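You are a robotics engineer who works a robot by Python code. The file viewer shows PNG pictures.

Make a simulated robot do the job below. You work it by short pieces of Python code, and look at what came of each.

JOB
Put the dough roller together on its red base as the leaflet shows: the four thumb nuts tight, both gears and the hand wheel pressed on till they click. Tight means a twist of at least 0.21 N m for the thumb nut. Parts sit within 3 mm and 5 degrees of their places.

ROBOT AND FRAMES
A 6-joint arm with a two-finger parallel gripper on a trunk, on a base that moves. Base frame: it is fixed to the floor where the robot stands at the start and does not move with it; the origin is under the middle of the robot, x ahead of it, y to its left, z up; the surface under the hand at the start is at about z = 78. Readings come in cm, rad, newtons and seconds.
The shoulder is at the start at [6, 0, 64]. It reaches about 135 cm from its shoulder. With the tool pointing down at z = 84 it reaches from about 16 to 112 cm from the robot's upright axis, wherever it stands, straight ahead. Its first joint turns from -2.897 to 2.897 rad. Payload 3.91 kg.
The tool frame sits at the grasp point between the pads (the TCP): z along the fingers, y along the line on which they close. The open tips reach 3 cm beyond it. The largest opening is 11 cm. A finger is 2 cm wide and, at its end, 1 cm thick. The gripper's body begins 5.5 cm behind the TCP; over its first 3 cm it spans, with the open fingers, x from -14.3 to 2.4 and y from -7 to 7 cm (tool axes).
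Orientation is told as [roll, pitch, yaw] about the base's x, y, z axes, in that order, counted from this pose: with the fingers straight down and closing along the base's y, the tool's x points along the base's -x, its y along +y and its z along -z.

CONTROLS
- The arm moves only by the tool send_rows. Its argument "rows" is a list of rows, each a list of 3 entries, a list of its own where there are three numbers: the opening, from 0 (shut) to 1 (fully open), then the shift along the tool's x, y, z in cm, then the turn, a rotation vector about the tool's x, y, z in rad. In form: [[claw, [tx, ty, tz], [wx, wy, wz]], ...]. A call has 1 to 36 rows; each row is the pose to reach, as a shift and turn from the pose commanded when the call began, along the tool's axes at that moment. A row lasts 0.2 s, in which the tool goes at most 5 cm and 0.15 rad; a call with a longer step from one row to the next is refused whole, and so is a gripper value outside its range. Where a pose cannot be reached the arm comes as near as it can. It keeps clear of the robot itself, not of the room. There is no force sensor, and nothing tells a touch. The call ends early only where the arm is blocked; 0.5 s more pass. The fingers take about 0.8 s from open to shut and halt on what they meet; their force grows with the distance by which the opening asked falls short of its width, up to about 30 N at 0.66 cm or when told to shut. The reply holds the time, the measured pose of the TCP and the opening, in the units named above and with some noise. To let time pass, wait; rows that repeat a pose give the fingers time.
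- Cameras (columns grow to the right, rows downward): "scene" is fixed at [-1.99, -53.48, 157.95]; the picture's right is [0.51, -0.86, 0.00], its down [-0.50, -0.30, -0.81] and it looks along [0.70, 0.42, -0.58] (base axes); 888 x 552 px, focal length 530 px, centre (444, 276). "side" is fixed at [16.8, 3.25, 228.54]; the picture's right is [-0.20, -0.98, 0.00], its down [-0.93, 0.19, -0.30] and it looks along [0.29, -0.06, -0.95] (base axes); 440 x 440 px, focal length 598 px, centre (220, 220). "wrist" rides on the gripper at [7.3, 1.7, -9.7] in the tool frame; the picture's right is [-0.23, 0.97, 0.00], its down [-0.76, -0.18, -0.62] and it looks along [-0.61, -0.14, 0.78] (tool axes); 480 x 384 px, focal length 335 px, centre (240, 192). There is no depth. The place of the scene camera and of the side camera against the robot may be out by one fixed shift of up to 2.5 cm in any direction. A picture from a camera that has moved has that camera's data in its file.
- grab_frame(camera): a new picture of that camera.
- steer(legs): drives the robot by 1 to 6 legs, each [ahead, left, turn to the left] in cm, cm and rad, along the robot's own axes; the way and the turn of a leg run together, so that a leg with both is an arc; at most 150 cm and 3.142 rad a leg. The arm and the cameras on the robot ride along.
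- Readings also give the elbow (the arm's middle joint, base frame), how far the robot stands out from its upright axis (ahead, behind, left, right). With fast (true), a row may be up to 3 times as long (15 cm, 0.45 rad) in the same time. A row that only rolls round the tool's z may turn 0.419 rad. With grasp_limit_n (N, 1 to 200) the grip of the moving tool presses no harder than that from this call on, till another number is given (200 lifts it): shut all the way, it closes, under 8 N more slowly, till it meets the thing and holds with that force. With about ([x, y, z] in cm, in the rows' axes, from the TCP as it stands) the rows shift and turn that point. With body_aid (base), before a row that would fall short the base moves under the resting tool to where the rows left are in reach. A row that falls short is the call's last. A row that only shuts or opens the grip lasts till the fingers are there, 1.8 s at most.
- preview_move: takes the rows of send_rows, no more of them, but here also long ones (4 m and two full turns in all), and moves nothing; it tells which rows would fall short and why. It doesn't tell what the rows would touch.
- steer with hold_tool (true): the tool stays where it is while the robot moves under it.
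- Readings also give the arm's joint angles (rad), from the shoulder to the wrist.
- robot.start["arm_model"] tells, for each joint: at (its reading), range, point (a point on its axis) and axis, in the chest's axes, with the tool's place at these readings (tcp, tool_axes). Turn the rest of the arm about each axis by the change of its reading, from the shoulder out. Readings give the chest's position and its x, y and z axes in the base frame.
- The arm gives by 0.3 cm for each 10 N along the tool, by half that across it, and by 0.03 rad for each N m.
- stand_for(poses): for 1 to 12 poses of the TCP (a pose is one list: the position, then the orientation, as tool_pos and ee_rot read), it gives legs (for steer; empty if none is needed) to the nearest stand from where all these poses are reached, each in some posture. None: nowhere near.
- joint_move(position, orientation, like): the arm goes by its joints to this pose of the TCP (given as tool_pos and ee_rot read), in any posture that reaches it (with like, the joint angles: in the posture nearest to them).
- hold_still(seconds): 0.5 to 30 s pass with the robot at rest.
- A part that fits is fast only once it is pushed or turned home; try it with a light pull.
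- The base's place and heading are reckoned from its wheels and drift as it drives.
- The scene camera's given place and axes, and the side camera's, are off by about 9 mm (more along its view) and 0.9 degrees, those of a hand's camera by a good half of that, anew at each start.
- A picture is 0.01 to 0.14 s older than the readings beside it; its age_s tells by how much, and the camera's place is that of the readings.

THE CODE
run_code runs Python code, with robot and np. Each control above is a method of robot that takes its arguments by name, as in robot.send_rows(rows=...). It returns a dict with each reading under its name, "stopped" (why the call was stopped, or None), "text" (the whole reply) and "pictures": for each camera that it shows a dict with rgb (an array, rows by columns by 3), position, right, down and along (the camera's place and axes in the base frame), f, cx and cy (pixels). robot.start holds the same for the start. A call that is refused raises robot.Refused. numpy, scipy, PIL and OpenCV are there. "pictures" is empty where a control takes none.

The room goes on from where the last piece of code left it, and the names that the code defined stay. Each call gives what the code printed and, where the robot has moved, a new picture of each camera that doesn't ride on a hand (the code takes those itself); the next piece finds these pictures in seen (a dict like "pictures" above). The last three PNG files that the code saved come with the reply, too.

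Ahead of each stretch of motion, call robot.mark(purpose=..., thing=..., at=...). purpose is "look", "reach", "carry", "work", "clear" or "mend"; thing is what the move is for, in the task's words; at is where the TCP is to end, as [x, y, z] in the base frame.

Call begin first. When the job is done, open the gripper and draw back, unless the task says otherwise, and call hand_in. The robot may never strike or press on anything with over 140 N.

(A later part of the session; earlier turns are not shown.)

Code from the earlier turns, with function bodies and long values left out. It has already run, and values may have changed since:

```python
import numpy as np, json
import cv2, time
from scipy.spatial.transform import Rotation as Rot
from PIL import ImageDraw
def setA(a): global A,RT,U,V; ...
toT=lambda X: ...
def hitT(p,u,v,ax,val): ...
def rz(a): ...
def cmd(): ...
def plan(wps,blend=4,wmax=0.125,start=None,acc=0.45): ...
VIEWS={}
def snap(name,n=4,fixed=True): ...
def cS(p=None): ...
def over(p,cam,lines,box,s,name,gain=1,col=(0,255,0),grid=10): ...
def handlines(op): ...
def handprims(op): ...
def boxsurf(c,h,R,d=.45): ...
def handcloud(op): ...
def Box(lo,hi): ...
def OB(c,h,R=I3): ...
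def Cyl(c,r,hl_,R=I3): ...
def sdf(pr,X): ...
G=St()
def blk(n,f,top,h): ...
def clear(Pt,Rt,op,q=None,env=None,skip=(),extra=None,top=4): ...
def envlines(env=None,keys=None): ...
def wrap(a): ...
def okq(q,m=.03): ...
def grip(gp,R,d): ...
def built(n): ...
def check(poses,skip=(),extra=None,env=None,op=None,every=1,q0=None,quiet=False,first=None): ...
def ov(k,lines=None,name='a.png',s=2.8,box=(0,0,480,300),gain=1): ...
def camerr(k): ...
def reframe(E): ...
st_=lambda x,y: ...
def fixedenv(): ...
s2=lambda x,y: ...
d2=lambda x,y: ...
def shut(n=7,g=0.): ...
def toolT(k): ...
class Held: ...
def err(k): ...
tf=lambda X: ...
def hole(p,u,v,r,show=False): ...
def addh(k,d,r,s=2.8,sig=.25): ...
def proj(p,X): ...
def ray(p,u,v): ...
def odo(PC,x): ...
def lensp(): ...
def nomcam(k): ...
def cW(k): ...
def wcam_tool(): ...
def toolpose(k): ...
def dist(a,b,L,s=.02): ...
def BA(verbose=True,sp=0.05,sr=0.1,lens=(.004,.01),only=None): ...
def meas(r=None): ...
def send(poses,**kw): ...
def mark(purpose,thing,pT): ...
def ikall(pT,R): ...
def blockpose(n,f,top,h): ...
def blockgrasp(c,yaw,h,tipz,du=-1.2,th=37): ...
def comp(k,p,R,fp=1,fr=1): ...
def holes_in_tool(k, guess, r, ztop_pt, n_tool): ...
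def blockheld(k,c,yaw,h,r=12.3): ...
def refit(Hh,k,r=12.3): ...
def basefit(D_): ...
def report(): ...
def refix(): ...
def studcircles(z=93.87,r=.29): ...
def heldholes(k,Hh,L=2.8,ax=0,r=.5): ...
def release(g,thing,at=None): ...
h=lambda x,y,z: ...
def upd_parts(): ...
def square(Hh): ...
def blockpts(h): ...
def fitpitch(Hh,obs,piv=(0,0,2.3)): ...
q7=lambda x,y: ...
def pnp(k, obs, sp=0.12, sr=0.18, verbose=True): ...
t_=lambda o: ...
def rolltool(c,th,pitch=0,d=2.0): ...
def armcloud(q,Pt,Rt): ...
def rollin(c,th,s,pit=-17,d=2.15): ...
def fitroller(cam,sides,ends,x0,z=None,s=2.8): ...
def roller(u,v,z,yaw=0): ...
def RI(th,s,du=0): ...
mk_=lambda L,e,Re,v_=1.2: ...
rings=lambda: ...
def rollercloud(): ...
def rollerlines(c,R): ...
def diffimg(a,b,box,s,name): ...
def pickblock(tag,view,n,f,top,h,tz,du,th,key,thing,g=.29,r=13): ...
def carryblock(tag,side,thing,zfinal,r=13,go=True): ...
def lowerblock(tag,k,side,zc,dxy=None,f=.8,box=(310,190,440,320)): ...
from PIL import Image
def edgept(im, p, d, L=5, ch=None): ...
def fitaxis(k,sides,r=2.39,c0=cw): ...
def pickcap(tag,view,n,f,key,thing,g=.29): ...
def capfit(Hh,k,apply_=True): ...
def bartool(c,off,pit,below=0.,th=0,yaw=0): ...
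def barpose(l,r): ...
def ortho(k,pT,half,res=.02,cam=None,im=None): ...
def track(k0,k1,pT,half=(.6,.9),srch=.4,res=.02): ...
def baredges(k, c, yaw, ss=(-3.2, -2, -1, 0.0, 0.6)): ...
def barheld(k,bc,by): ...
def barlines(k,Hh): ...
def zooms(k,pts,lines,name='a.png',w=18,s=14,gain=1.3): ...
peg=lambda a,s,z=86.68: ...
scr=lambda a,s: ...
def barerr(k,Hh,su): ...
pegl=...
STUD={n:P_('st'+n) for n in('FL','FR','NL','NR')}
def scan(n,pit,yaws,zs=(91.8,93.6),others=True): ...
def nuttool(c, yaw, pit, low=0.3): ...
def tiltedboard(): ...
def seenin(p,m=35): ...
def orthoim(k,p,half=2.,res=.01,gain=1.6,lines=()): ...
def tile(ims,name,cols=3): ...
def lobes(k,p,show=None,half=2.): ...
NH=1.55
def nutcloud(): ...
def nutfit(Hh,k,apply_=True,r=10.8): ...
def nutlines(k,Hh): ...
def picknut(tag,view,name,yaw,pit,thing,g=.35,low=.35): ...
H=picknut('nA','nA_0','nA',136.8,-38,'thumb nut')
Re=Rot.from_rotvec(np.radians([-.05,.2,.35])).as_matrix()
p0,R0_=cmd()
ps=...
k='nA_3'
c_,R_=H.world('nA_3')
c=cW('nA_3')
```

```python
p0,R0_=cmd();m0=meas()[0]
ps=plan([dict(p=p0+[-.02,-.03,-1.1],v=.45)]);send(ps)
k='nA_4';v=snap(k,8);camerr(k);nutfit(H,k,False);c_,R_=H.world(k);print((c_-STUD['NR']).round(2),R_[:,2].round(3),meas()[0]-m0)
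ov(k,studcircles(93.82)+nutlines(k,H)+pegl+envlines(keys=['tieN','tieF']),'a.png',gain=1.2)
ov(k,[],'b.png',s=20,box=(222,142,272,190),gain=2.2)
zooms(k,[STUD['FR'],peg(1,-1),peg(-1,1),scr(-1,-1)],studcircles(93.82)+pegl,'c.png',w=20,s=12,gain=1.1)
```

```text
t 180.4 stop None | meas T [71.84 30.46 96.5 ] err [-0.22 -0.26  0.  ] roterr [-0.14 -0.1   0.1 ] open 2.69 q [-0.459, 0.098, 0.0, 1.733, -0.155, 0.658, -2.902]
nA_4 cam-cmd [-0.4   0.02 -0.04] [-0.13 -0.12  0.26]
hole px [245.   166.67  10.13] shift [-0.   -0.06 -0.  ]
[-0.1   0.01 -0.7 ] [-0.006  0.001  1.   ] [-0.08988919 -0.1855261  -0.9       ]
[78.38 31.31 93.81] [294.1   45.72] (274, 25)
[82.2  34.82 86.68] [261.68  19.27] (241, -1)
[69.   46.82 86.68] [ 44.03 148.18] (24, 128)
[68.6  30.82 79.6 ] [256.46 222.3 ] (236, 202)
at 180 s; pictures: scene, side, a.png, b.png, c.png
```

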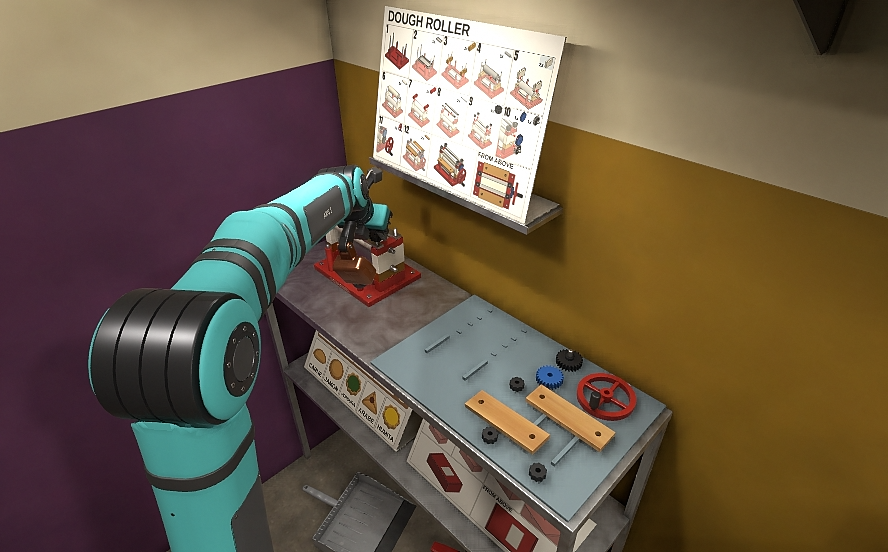

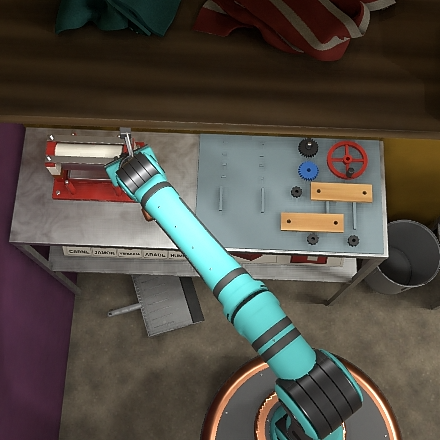

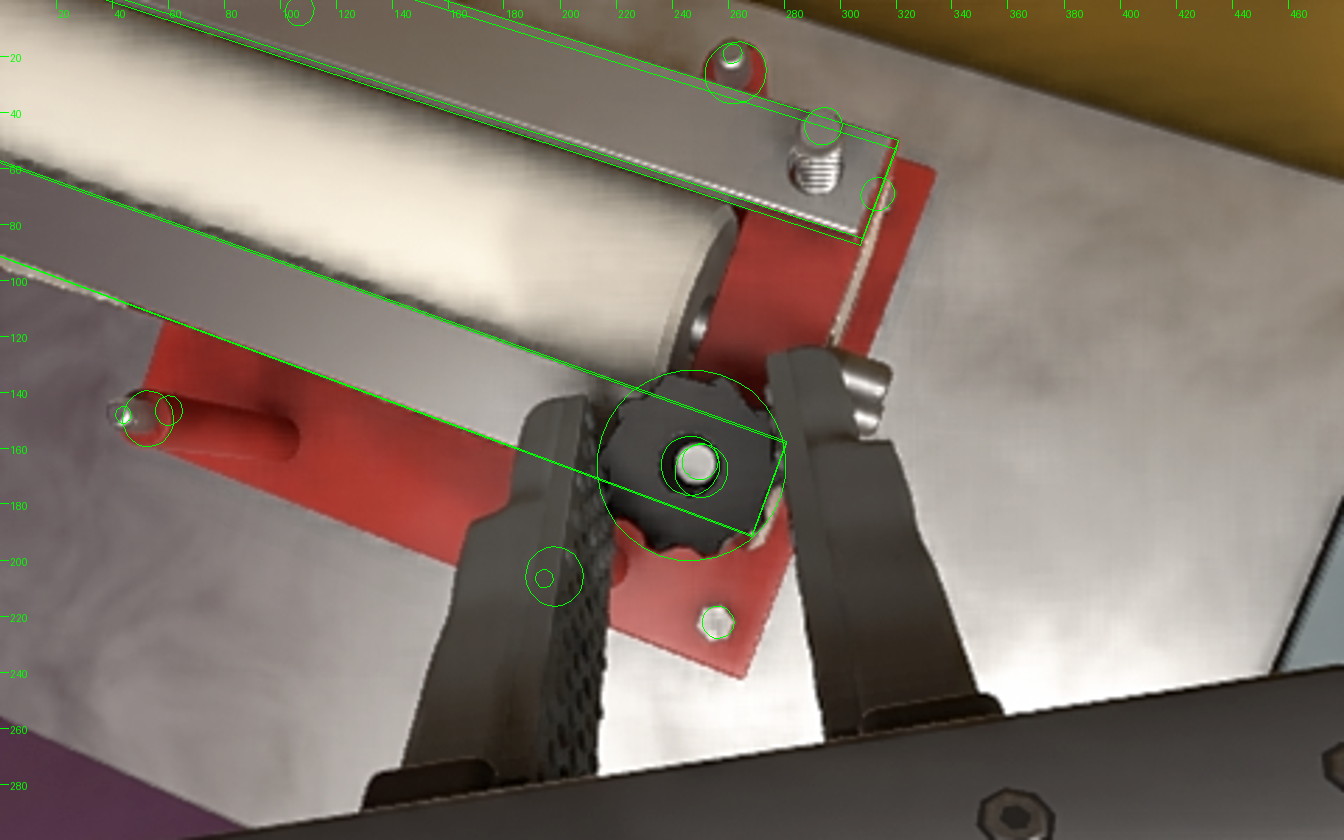

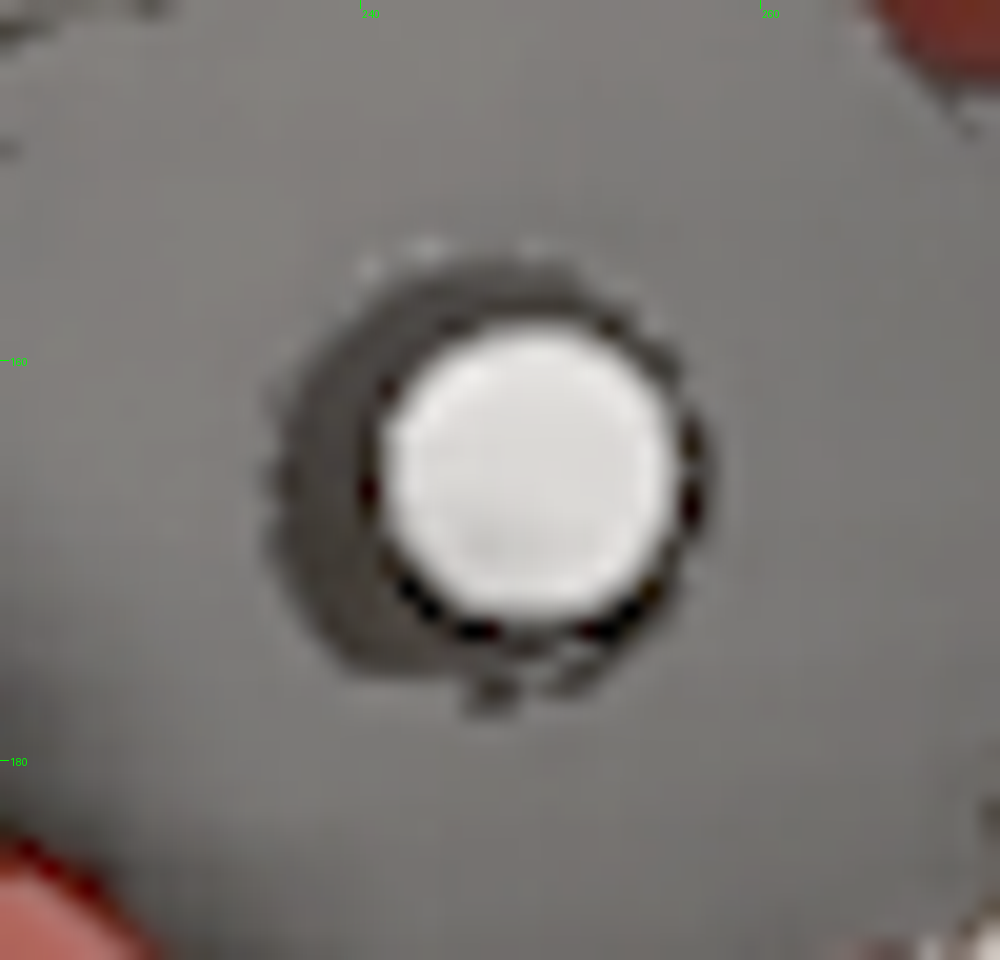

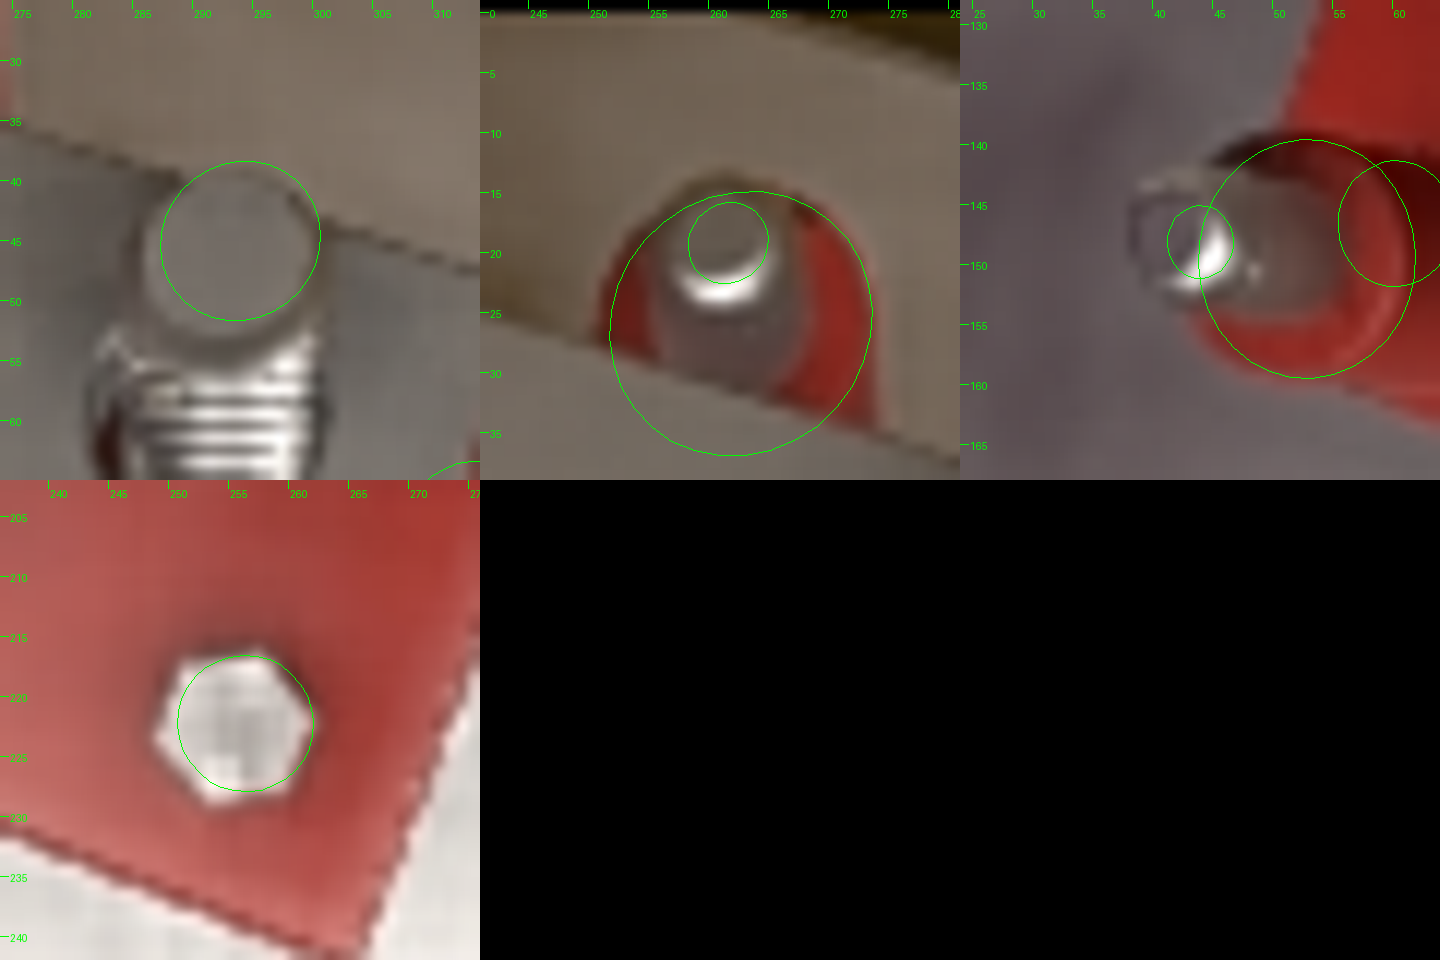

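```python
pnp('nA_4',{'stFR':(292.9,46.0),'pFR':(260.8,18.6),'pNL':(41.8,147.6),'sNR':(255.4,222.5),'stNR':(248.3,165.5)},sp=.12,sr=.2);camerr('nA_4')
c_,R_=H.world('nA_4');print((c_-STUD['NR']).round(2))
p0,R0_=cmd();m0=meas()[0]
ps=plan([dict(p=p0+[.03,.02,-.6],v=.35)]);send(ps)
k='nA_5';v=snap(k,8);camerr(k);c_,R_=H.world(k);print((c_-STUD['NR']).round(2),R_[:,2].round(3),meas()[0]-m0)
ov(k,studcircles(93.82)+nutlines(k,H)+pegl+envlines(keys=['tieN','tieF']),'a.png',gain=1.2)
ov(k,[],'b.png',s=20,box=(222,142,272,190),gain=2.2)
zooms(k,[STUD['FR'],peg(1,-1),peg(-1,1),scr(-1,-1)],studcircles(93.82)+pegl,'c.png',w=20,s=12,gain=1.1)
```

```text
pnp [ 0.04 -0.05  0.06 -0.1   0.13 -0.02] res [-0.1 -0.5  0.1  0.4  0.3  0.1 -0.3 -0.   0.   0.1]
nA_4 cam-cmd [-0.36 -0.02 -0.12] [-0.28 -0.08  0.29]
[-0.06 -0.04 -0.78]
t 181.1 stop None | meas T [71.8  30.55 96.11] err [-0.28 -0.18  0.21] roterr [-0.   -0.15 -0.  ] open 2.69 q [-0.459, 0.098, 0.0, 1.74, -0.155, 0.648, -2.902]
nA_5 cam-cmd [-0.44 -0.04  0.16] [-0.09 -0.13  0.27]
[-0.1  -0.03 -1.1 ] [-0.006  0.001  1.   ] [-0.03264259  0.09504978 -0.39      ]
[78.38 31.31 93.81] [293.42  41.43] (273, 21)
[82.2  34.82 86.68] [260.73  16.  ] (240, -5)
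[69.   46.82 86.68] [ 39.69 147.26] (19, 127)
[68.6  30.82 79.6 ] [255.69 222.6 ] (235, 202)
at 181 s; pictures: scene, side, a.png, b.png, c.png
```

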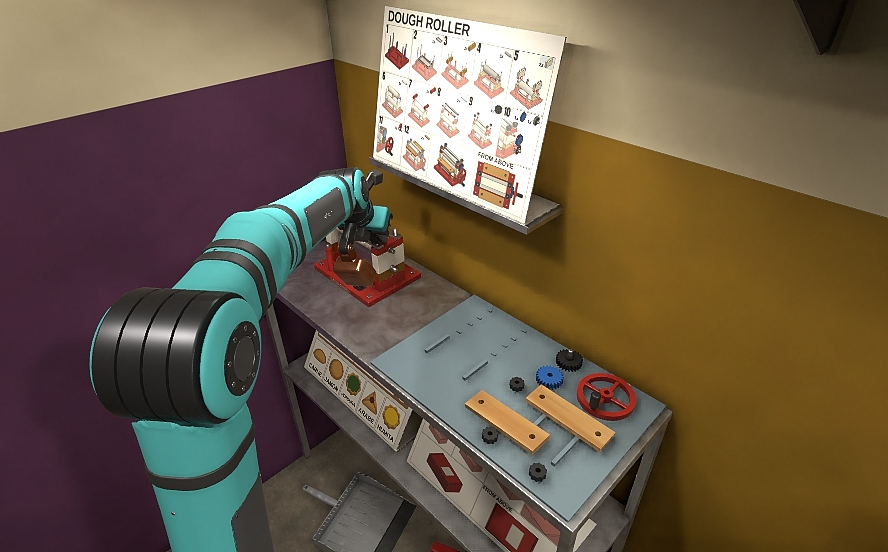

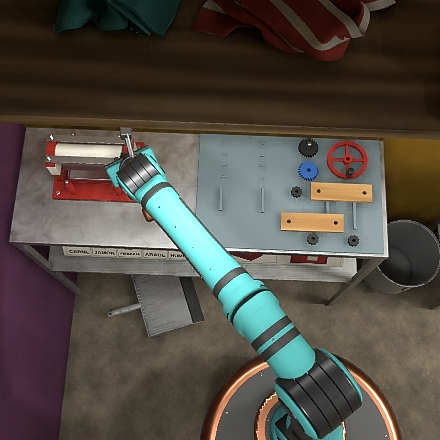

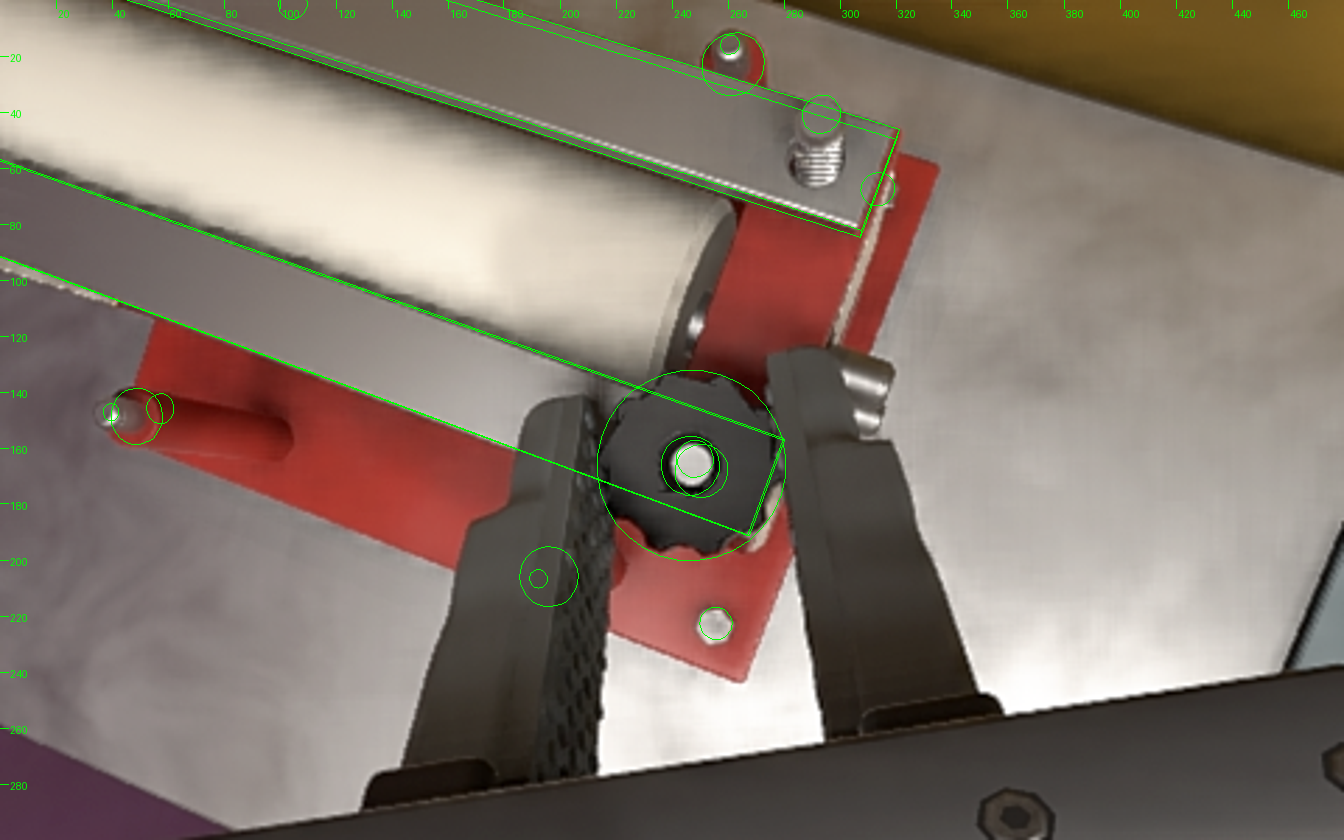

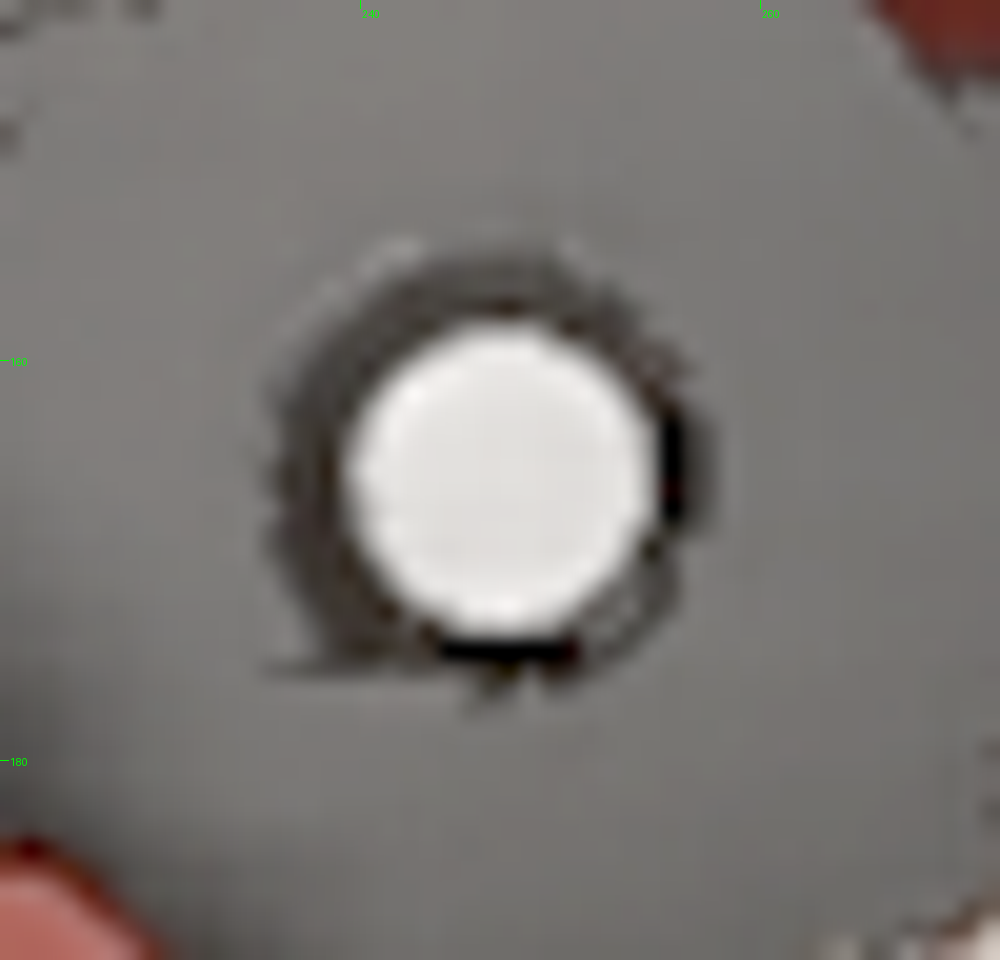

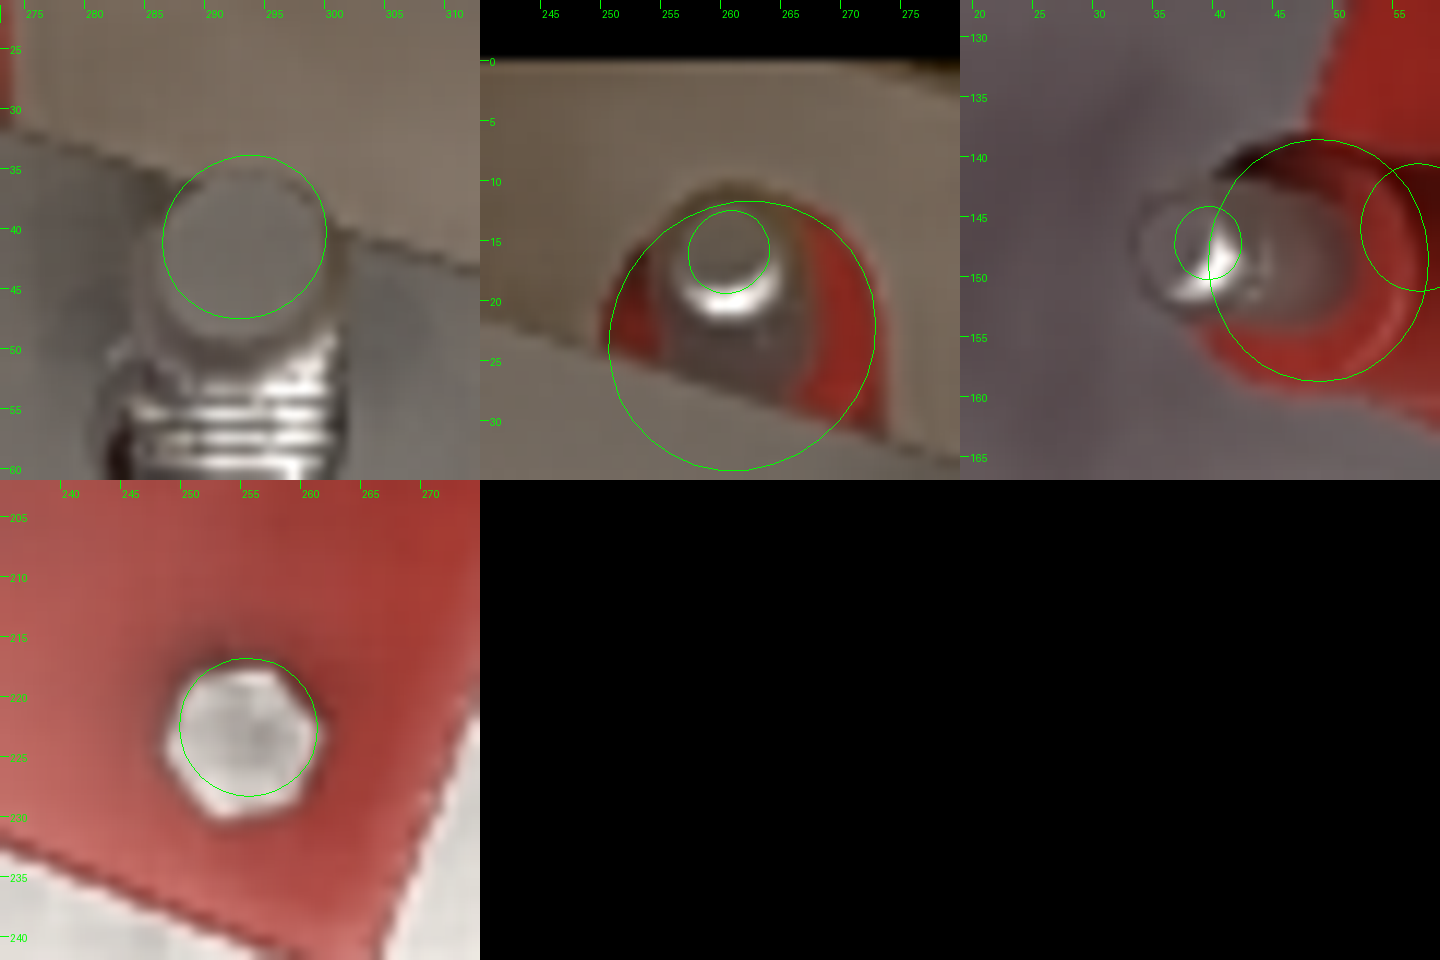

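```python
pnp('nA_5',{'stFR':(292.6,42.2),'pFR':(260.6,16.0),'pNL':(37.8,147.6),'sNR':(255.4,223.9),'stNR':(247.0,166.0)},sp=.12,sr=.2);camerr('nA_5')
c_,R_=H.world('nA_5');print((c_-STUD['NR']).round(2))
def prof(total,wmax=.143,acc=.06):
    # eased steps (fractions) for a turn of 'total' rad
    n=1
    while True:
        k=np.arange(n);w=np.minimum(wmax,np.minimum(k+1,n-k)*acc)
        if w.sum()>=total: return np.cumsum(w)/w.sum()
        n+=1
def swing(P,R,axis,dyaw,g,dz=0,dxy=(0,0),wmax=.143,acc=.06):
    out=[];a=np.array([axis[0],axis[1],0.])
    for f in prof(abs(np.radians(dyaw)),wmax,acc):
        Q=rz(dyaw*f);out.append((a+Q@(P-a)+[dxy[0]*f,dxy[1]*f,dz*f],Q@R,g))
    return out
p0,R0_=cmd();AX=(p0+R0_@H.c)[:2];print(AX,AX-STUD['NR'][:2])
ps=swing(p0,R0_,AX,-107,0.,dz=-.3);check(ps,op=2.7)
ps2=swing(p0+[0,0,-.75],R0_,AX,-107,0.);check(ps2,op=4.2)
```

```text
pnp [ 0.04 -0.09  0.12 -0.04  0.02 -0.  ] res [ 0.2 -0.2 -0.1  0.3  0.3  0.2 -0.5 -0.2 -0.  -0.2]
nA_5 cam-cmd [-0.35 -0.04  0.03] [-0.12 -0.1   0.28]
[-0.02 -0.03 -1.23]
[73.10725545 31.33670026] [0.32973881 0.01410055]
15 rows; q end [-33.  26.   0.  72. -32. 102. -59.] max step [ 1.  2.  0.  3.  7.  6. 12.] 
   [(0.62, 'whiteB', 'tip', 11), (0.65, 'studs', 'tip', 13), (0.68, 'tieN', 'tip', 14), (1.06, 'redR', 'tip', 14), (1.88, 'redL', 'copper', 14), (2.24, 'tieF', 'tip', 14), (2.87, 'shelf', 'cam', 0), (2.93, 'whiteR', 'tip', 13)]
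15 rows; q end [-33.  26.   0.  72. -32. 102. -58.] max step [ 1.  2.  0.  3.  7.  6. 13.] 
   [(0.05, 'whiteB', 'tip', 11), (0.21, 'tieN', 'tip', 0), (0.61, 'redR', 'tip', 12), (1.4, 'studs', 'tip', 13), (1.42, 'tieF', 'tip', 14), (1.66, 'redL', 'copper', 14), (2.46, 'whiteR', 'tip', 12)]
at 181 s; pictures: none, as the robot has not moved
```

```python
mark('work','thumb nut',ps[-1][0]);m0=meas();send(ps)
def nutstate(k,n):
    c_,R_=H.world(k);Pm,Rm=meas(VIEWS[k]['r']);cm=Pm+Rm@H.c;Pc,Rc=VIEWS[k]['cmd'];cc=toT(Pc)+RT.T@Rc@H.c
    print(k,'nut by cam',(c_-STUD[n]).round(2),'by reading',(cm-STUD[n]).round(2),'cmd',(cc-STUD[n]).round(2),'open',VIEWS[k]['r']['opening'])
k='nA_6';v=snap(k,8);camerr(k);nutstate('nA_5','NR');nutstate(k,'NR')
ov(k,studcircles(93.82)+nutlines(k,H)+pegl+envlines(keys=['tieN','tieF']),'a.png',gain=1.2)
tile([ov(kk,[],'b.png',s=7,box=(200,120,295,215),gain=1.8) for kk in('nA_5',k)],'b.png')
over(v['s'],cS(v['s']),nutlines(k,H),(350,205,420,270),16,'c.png',1.3,grid=10)
```

```text
t 184.6 stop None | meas T [72.54 32.35 96.08] err [-0.29 -0.15  0.48] roterr [-0.3  -0.04  0.16] open 2.67 q [-0.583, 0.447, 0.0, 1.26, -0.564, 1.792, -1.03]
nA_6 cam-cmd [-0.21  0.02  0.51] [-0.31  0.08  0.35]
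nA_5 nut by cam [-0.02 -0.03 -1.23] by reading [ 0.06 -0.17 -1.04] cmd [ 0.33  0.01 -1.26] open 2.69
nA_6 nut by cam [ 0.12  0.02 -1.04] by reading [ 0.05 -0.15 -1.07] cmd [ 0.33  0.01 -1.56] open 2.67
at 185 s; pictures: scene, side, a.png, b.png, c.png
```

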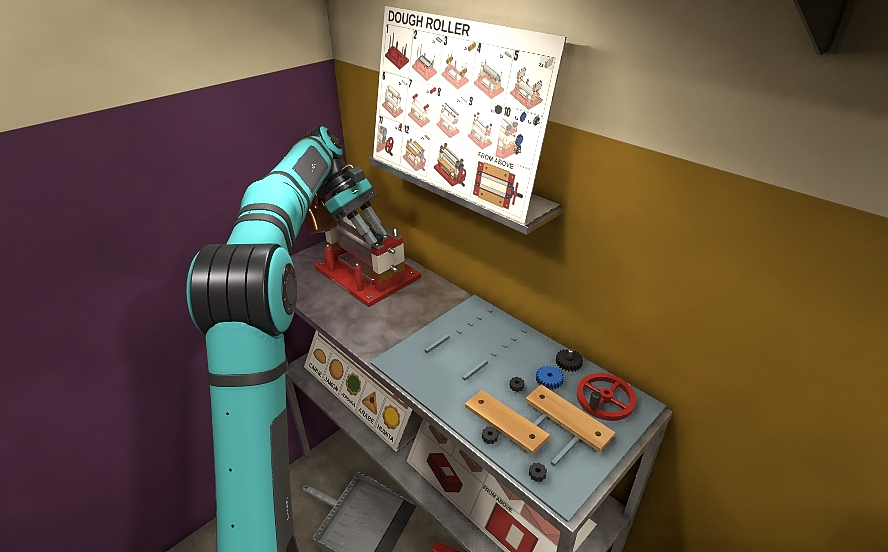

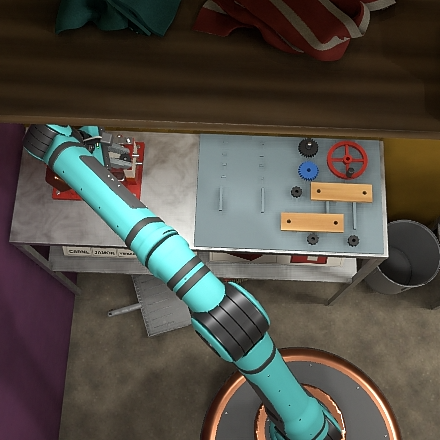

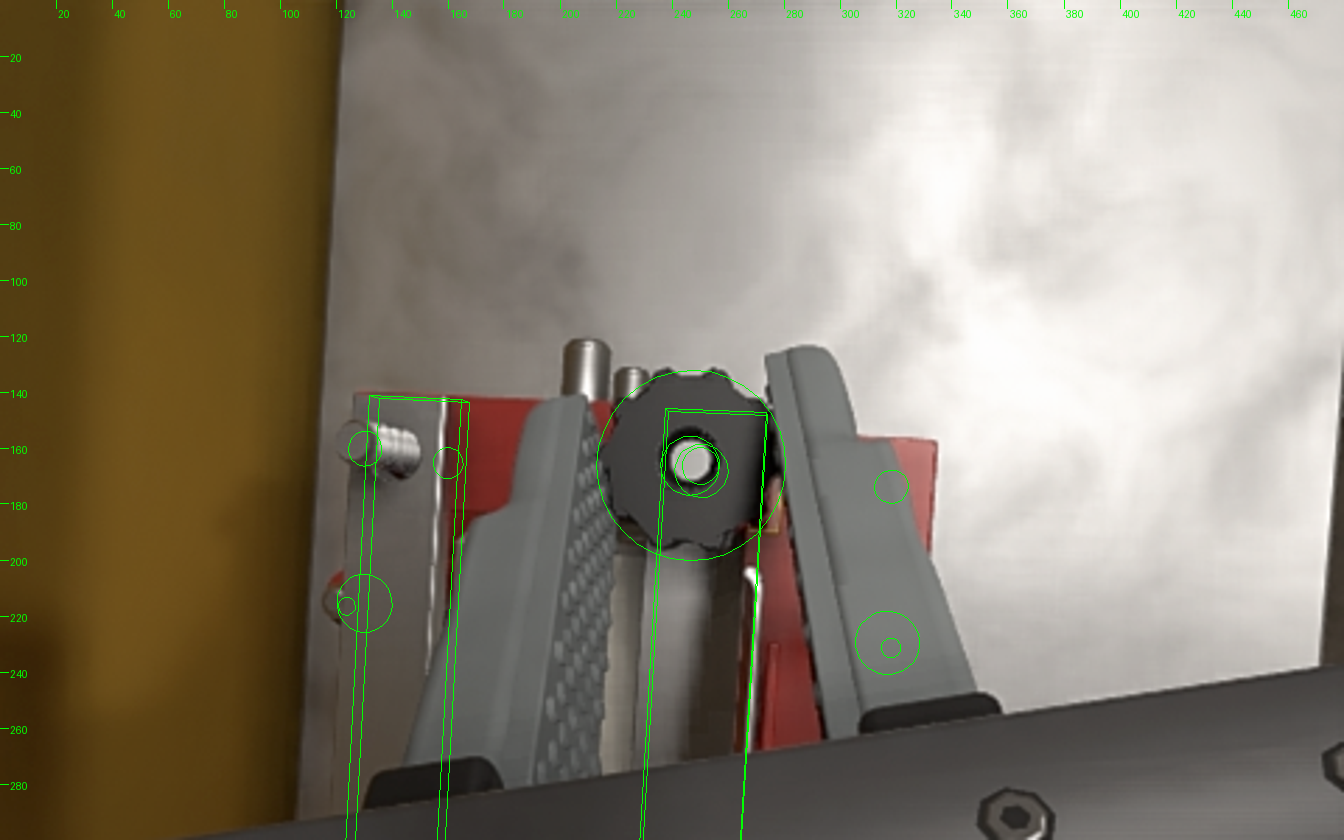

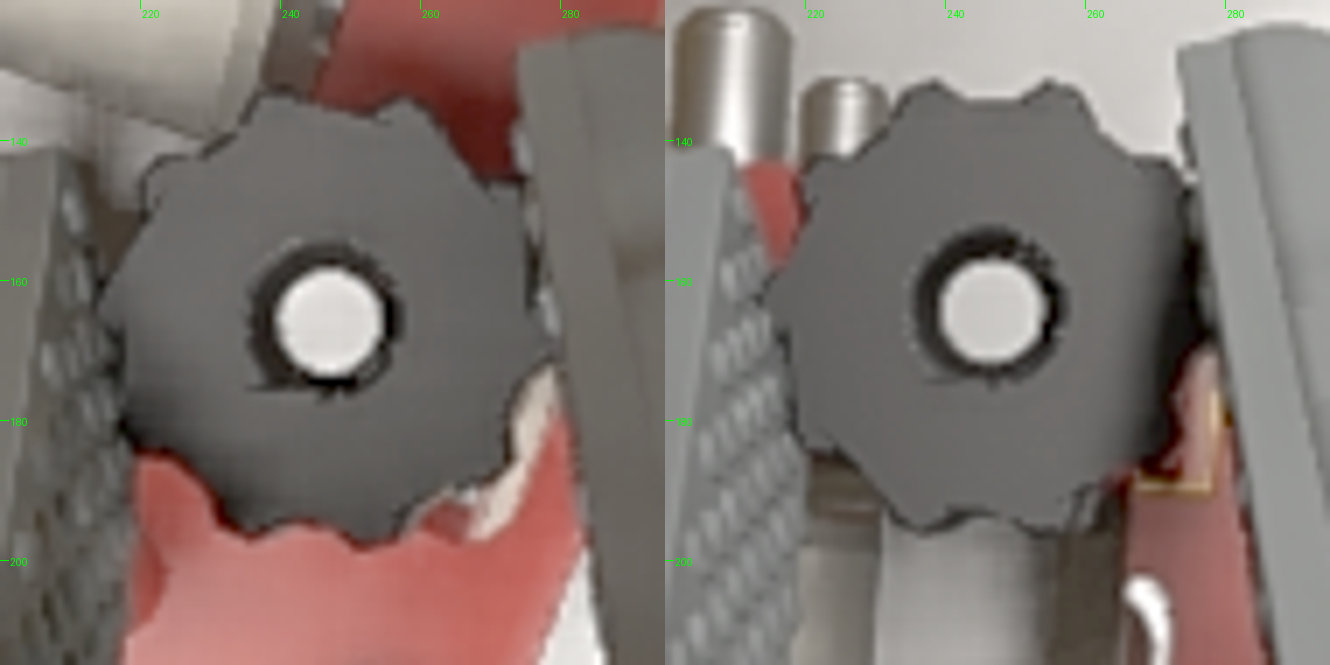

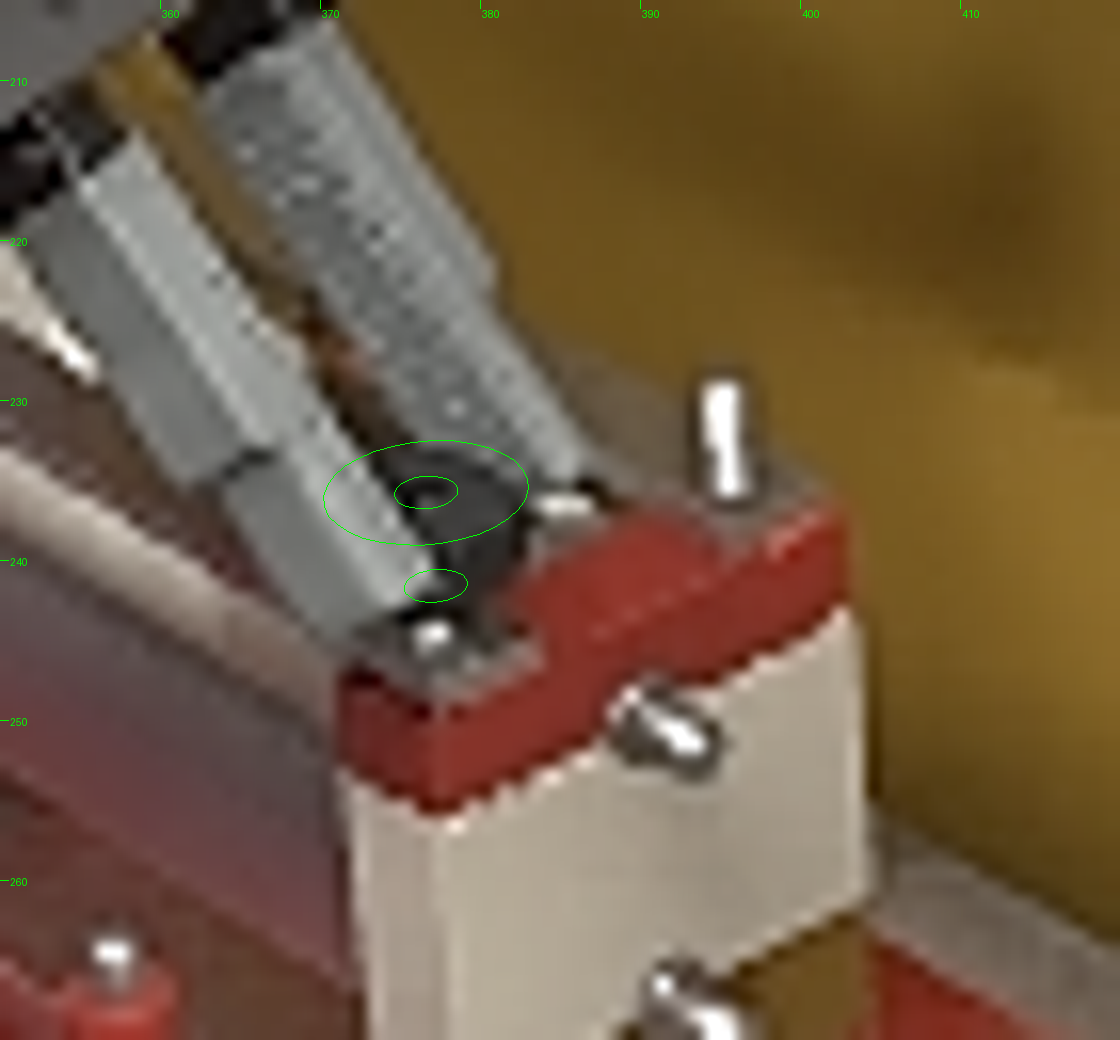

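```python
def nutshape(t):
    # radius of the outline at angle t (deg) from a lobe's middle
    x=np.abs((t+18)%36-18);return np.where(x<4,1.45,1.235+(1.45-1.235)*((18-x)/14)**2)
def outline(k,Hh,x0=None,show=None):
    # fit the nut's top outline in the tool frame: shift a,b along the top, height h, phase
    cam=wcam_tool();im=cv2.GaussianBlur(VIEWS[k]['w']['rgb'].astype(np.float32),(0,0),.5);im=255*(im/255).clip(1e-3)**.6
    t=np.arange(0,360,2.)
    def pts(x,dr=0):
        r=nutshape(t)+dr;a=np.radians(t+x[3]);return proj(cam,Hh.c+np.stack([x[0]+r*np.cos(a),x[1]+r*np.sin(a),NH+x[2]+0*a],1)@Hh.R.T)
    def samp(p): return cv2.remap(im,(p[None,:,0]-.5).astype(np.float32),(p[None,:,1]-.5).astype(np.float32),cv2.INTER_LINEAR)[0]
    def sc(x):
        a,b=samp(pts(x,-.04)),samp(pts(x,.04));return -np.minimum(np.linalg.norm(a-b,axis=1),25).mean()
    from scipy.optimize import minimize
    if x0 is None:
        g=min(((sc([a,b,0,ph]),a,b,ph) for a in np.arange(-.36,.37,.06) for b in np.arange(-.36,.37,.06) for ph in np.arange(-18,18,3.)));x0=[g[1],g[2],0,g[3]]
    best=None
    for h in(-.3,0,.3):
        x=np.array(x0,float);x[2]+=h;x[1]+=h*.125
        s=minimize(sc,x,method='Nelder-Mead',options=dict(initial_simplex=np.r_[[x],x+np.diag([.03,.03,.15,1.5])],xatol=.003,fatol=.005))
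        if best is None or s.fun<best.fun: best=s
    x=best.x;x[3]=(x[3]+18)%36-18
    if show:
        p=pts(x);c0=p.mean(0).astype(int);box=(c0[0]-48,c0[1]-48,c0[0]+48,c0[1]+48);m=Image.fromarray(im.clip(0,255).astype(np.uint8)).crop(box).resize((576,576),Image.BICUBIC);d=ImageDraw.Draw(m)
        for q in p[::2]: d.point(((q[0]-box[0])*6,(q[1]-box[1])*6),fill=(0,255,0))
        return x,round(-best.fun,1),m
    return x,round(-best.fun,1)
ims=[]
for kk in('nA_2','nA_3','nA_4','nA_5','nA_6'):
    x,s,m=outline(kk,H,show=True);print(kk,x.round(2),s);ims.append(m)
class NJ: pass
NJ.n='NR';NJ.AX=AX.copy();NJ.y0=212;NJ.y1=104;NJ.z=-1.45;NJ.i=1;NJ.Re=Re;NJ.tag='nA';NJ.g=.375
def nutcmd(yaw,z):
    R=NJ.Re.T@rz(yaw)@H.R.T;return np.array([*NJ.AX,STUD[NJ.n][2]+z])-R@H.c,R
def backswing():
    p0,R0_=cmd();p1,R1=nutcmd(NJ.y0,NJ.z);dy=np.degrees(Rot.from_matrix(R1@R0_.T).as_rotvec()[2]);a=(p0+R0_@H.c)
    ps=swing(p0,R0_,a[:2],dy,NJ.g,dz=(p1+R1@H.c-a)[2],dxy=NJ.AX-a[:2]);ps[-1]=(p1,R1,NJ.g)
    mark('work','thumb nut',p1);send([(p0,R0_,NJ.g)]+ps)
    NJ.i+=1;k=f'{NJ.tag}_s{NJ.i}';snap(k,4,fixed=False);nutstate(k,NJ.n);x,s,m=outline(k,H,show=True);print('  outline',x.round(2),s);return k,x,m
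k,x,m=backswing();ims.append(m);tile(ims,'b.png')
ov(k,studcircles(93.82)+pegl,'a.png',gain=1.2)
```

```text
nA_2 [-0.07 -0.01 -0.04  1.58] 22.4
nA_3 [-0.01 -0.01 -0.1   0.8 ] 23.0
nA_4 [-0.01 -0.   -0.02  1.61] 23.5
nA_5 [0.   0.   0.2  2.77] 23.7
nA_6 [-0.14 -0.03 -0.16  6.44] 23.4
t 189.0 stop None | meas T [71.91 30.64 95.85] err [-0.19 -0.08  0.14] roterr [-0.19  0.   -0.04] open 4.15 q [-0.456, 0.101, 0.0, 1.74, -0.138, 0.646, -2.932]
nA_s2 nut by cam [-0.04  0.13 -1.39] by reading [ 0.14 -0.07 -1.31] cmd [ 0.33  0.01 -1.45] open 4.15
  outline [0.06 0.02 0.23 6.55] 24.3
at 189 s; pictures: scene, side, b.png, a.png
```

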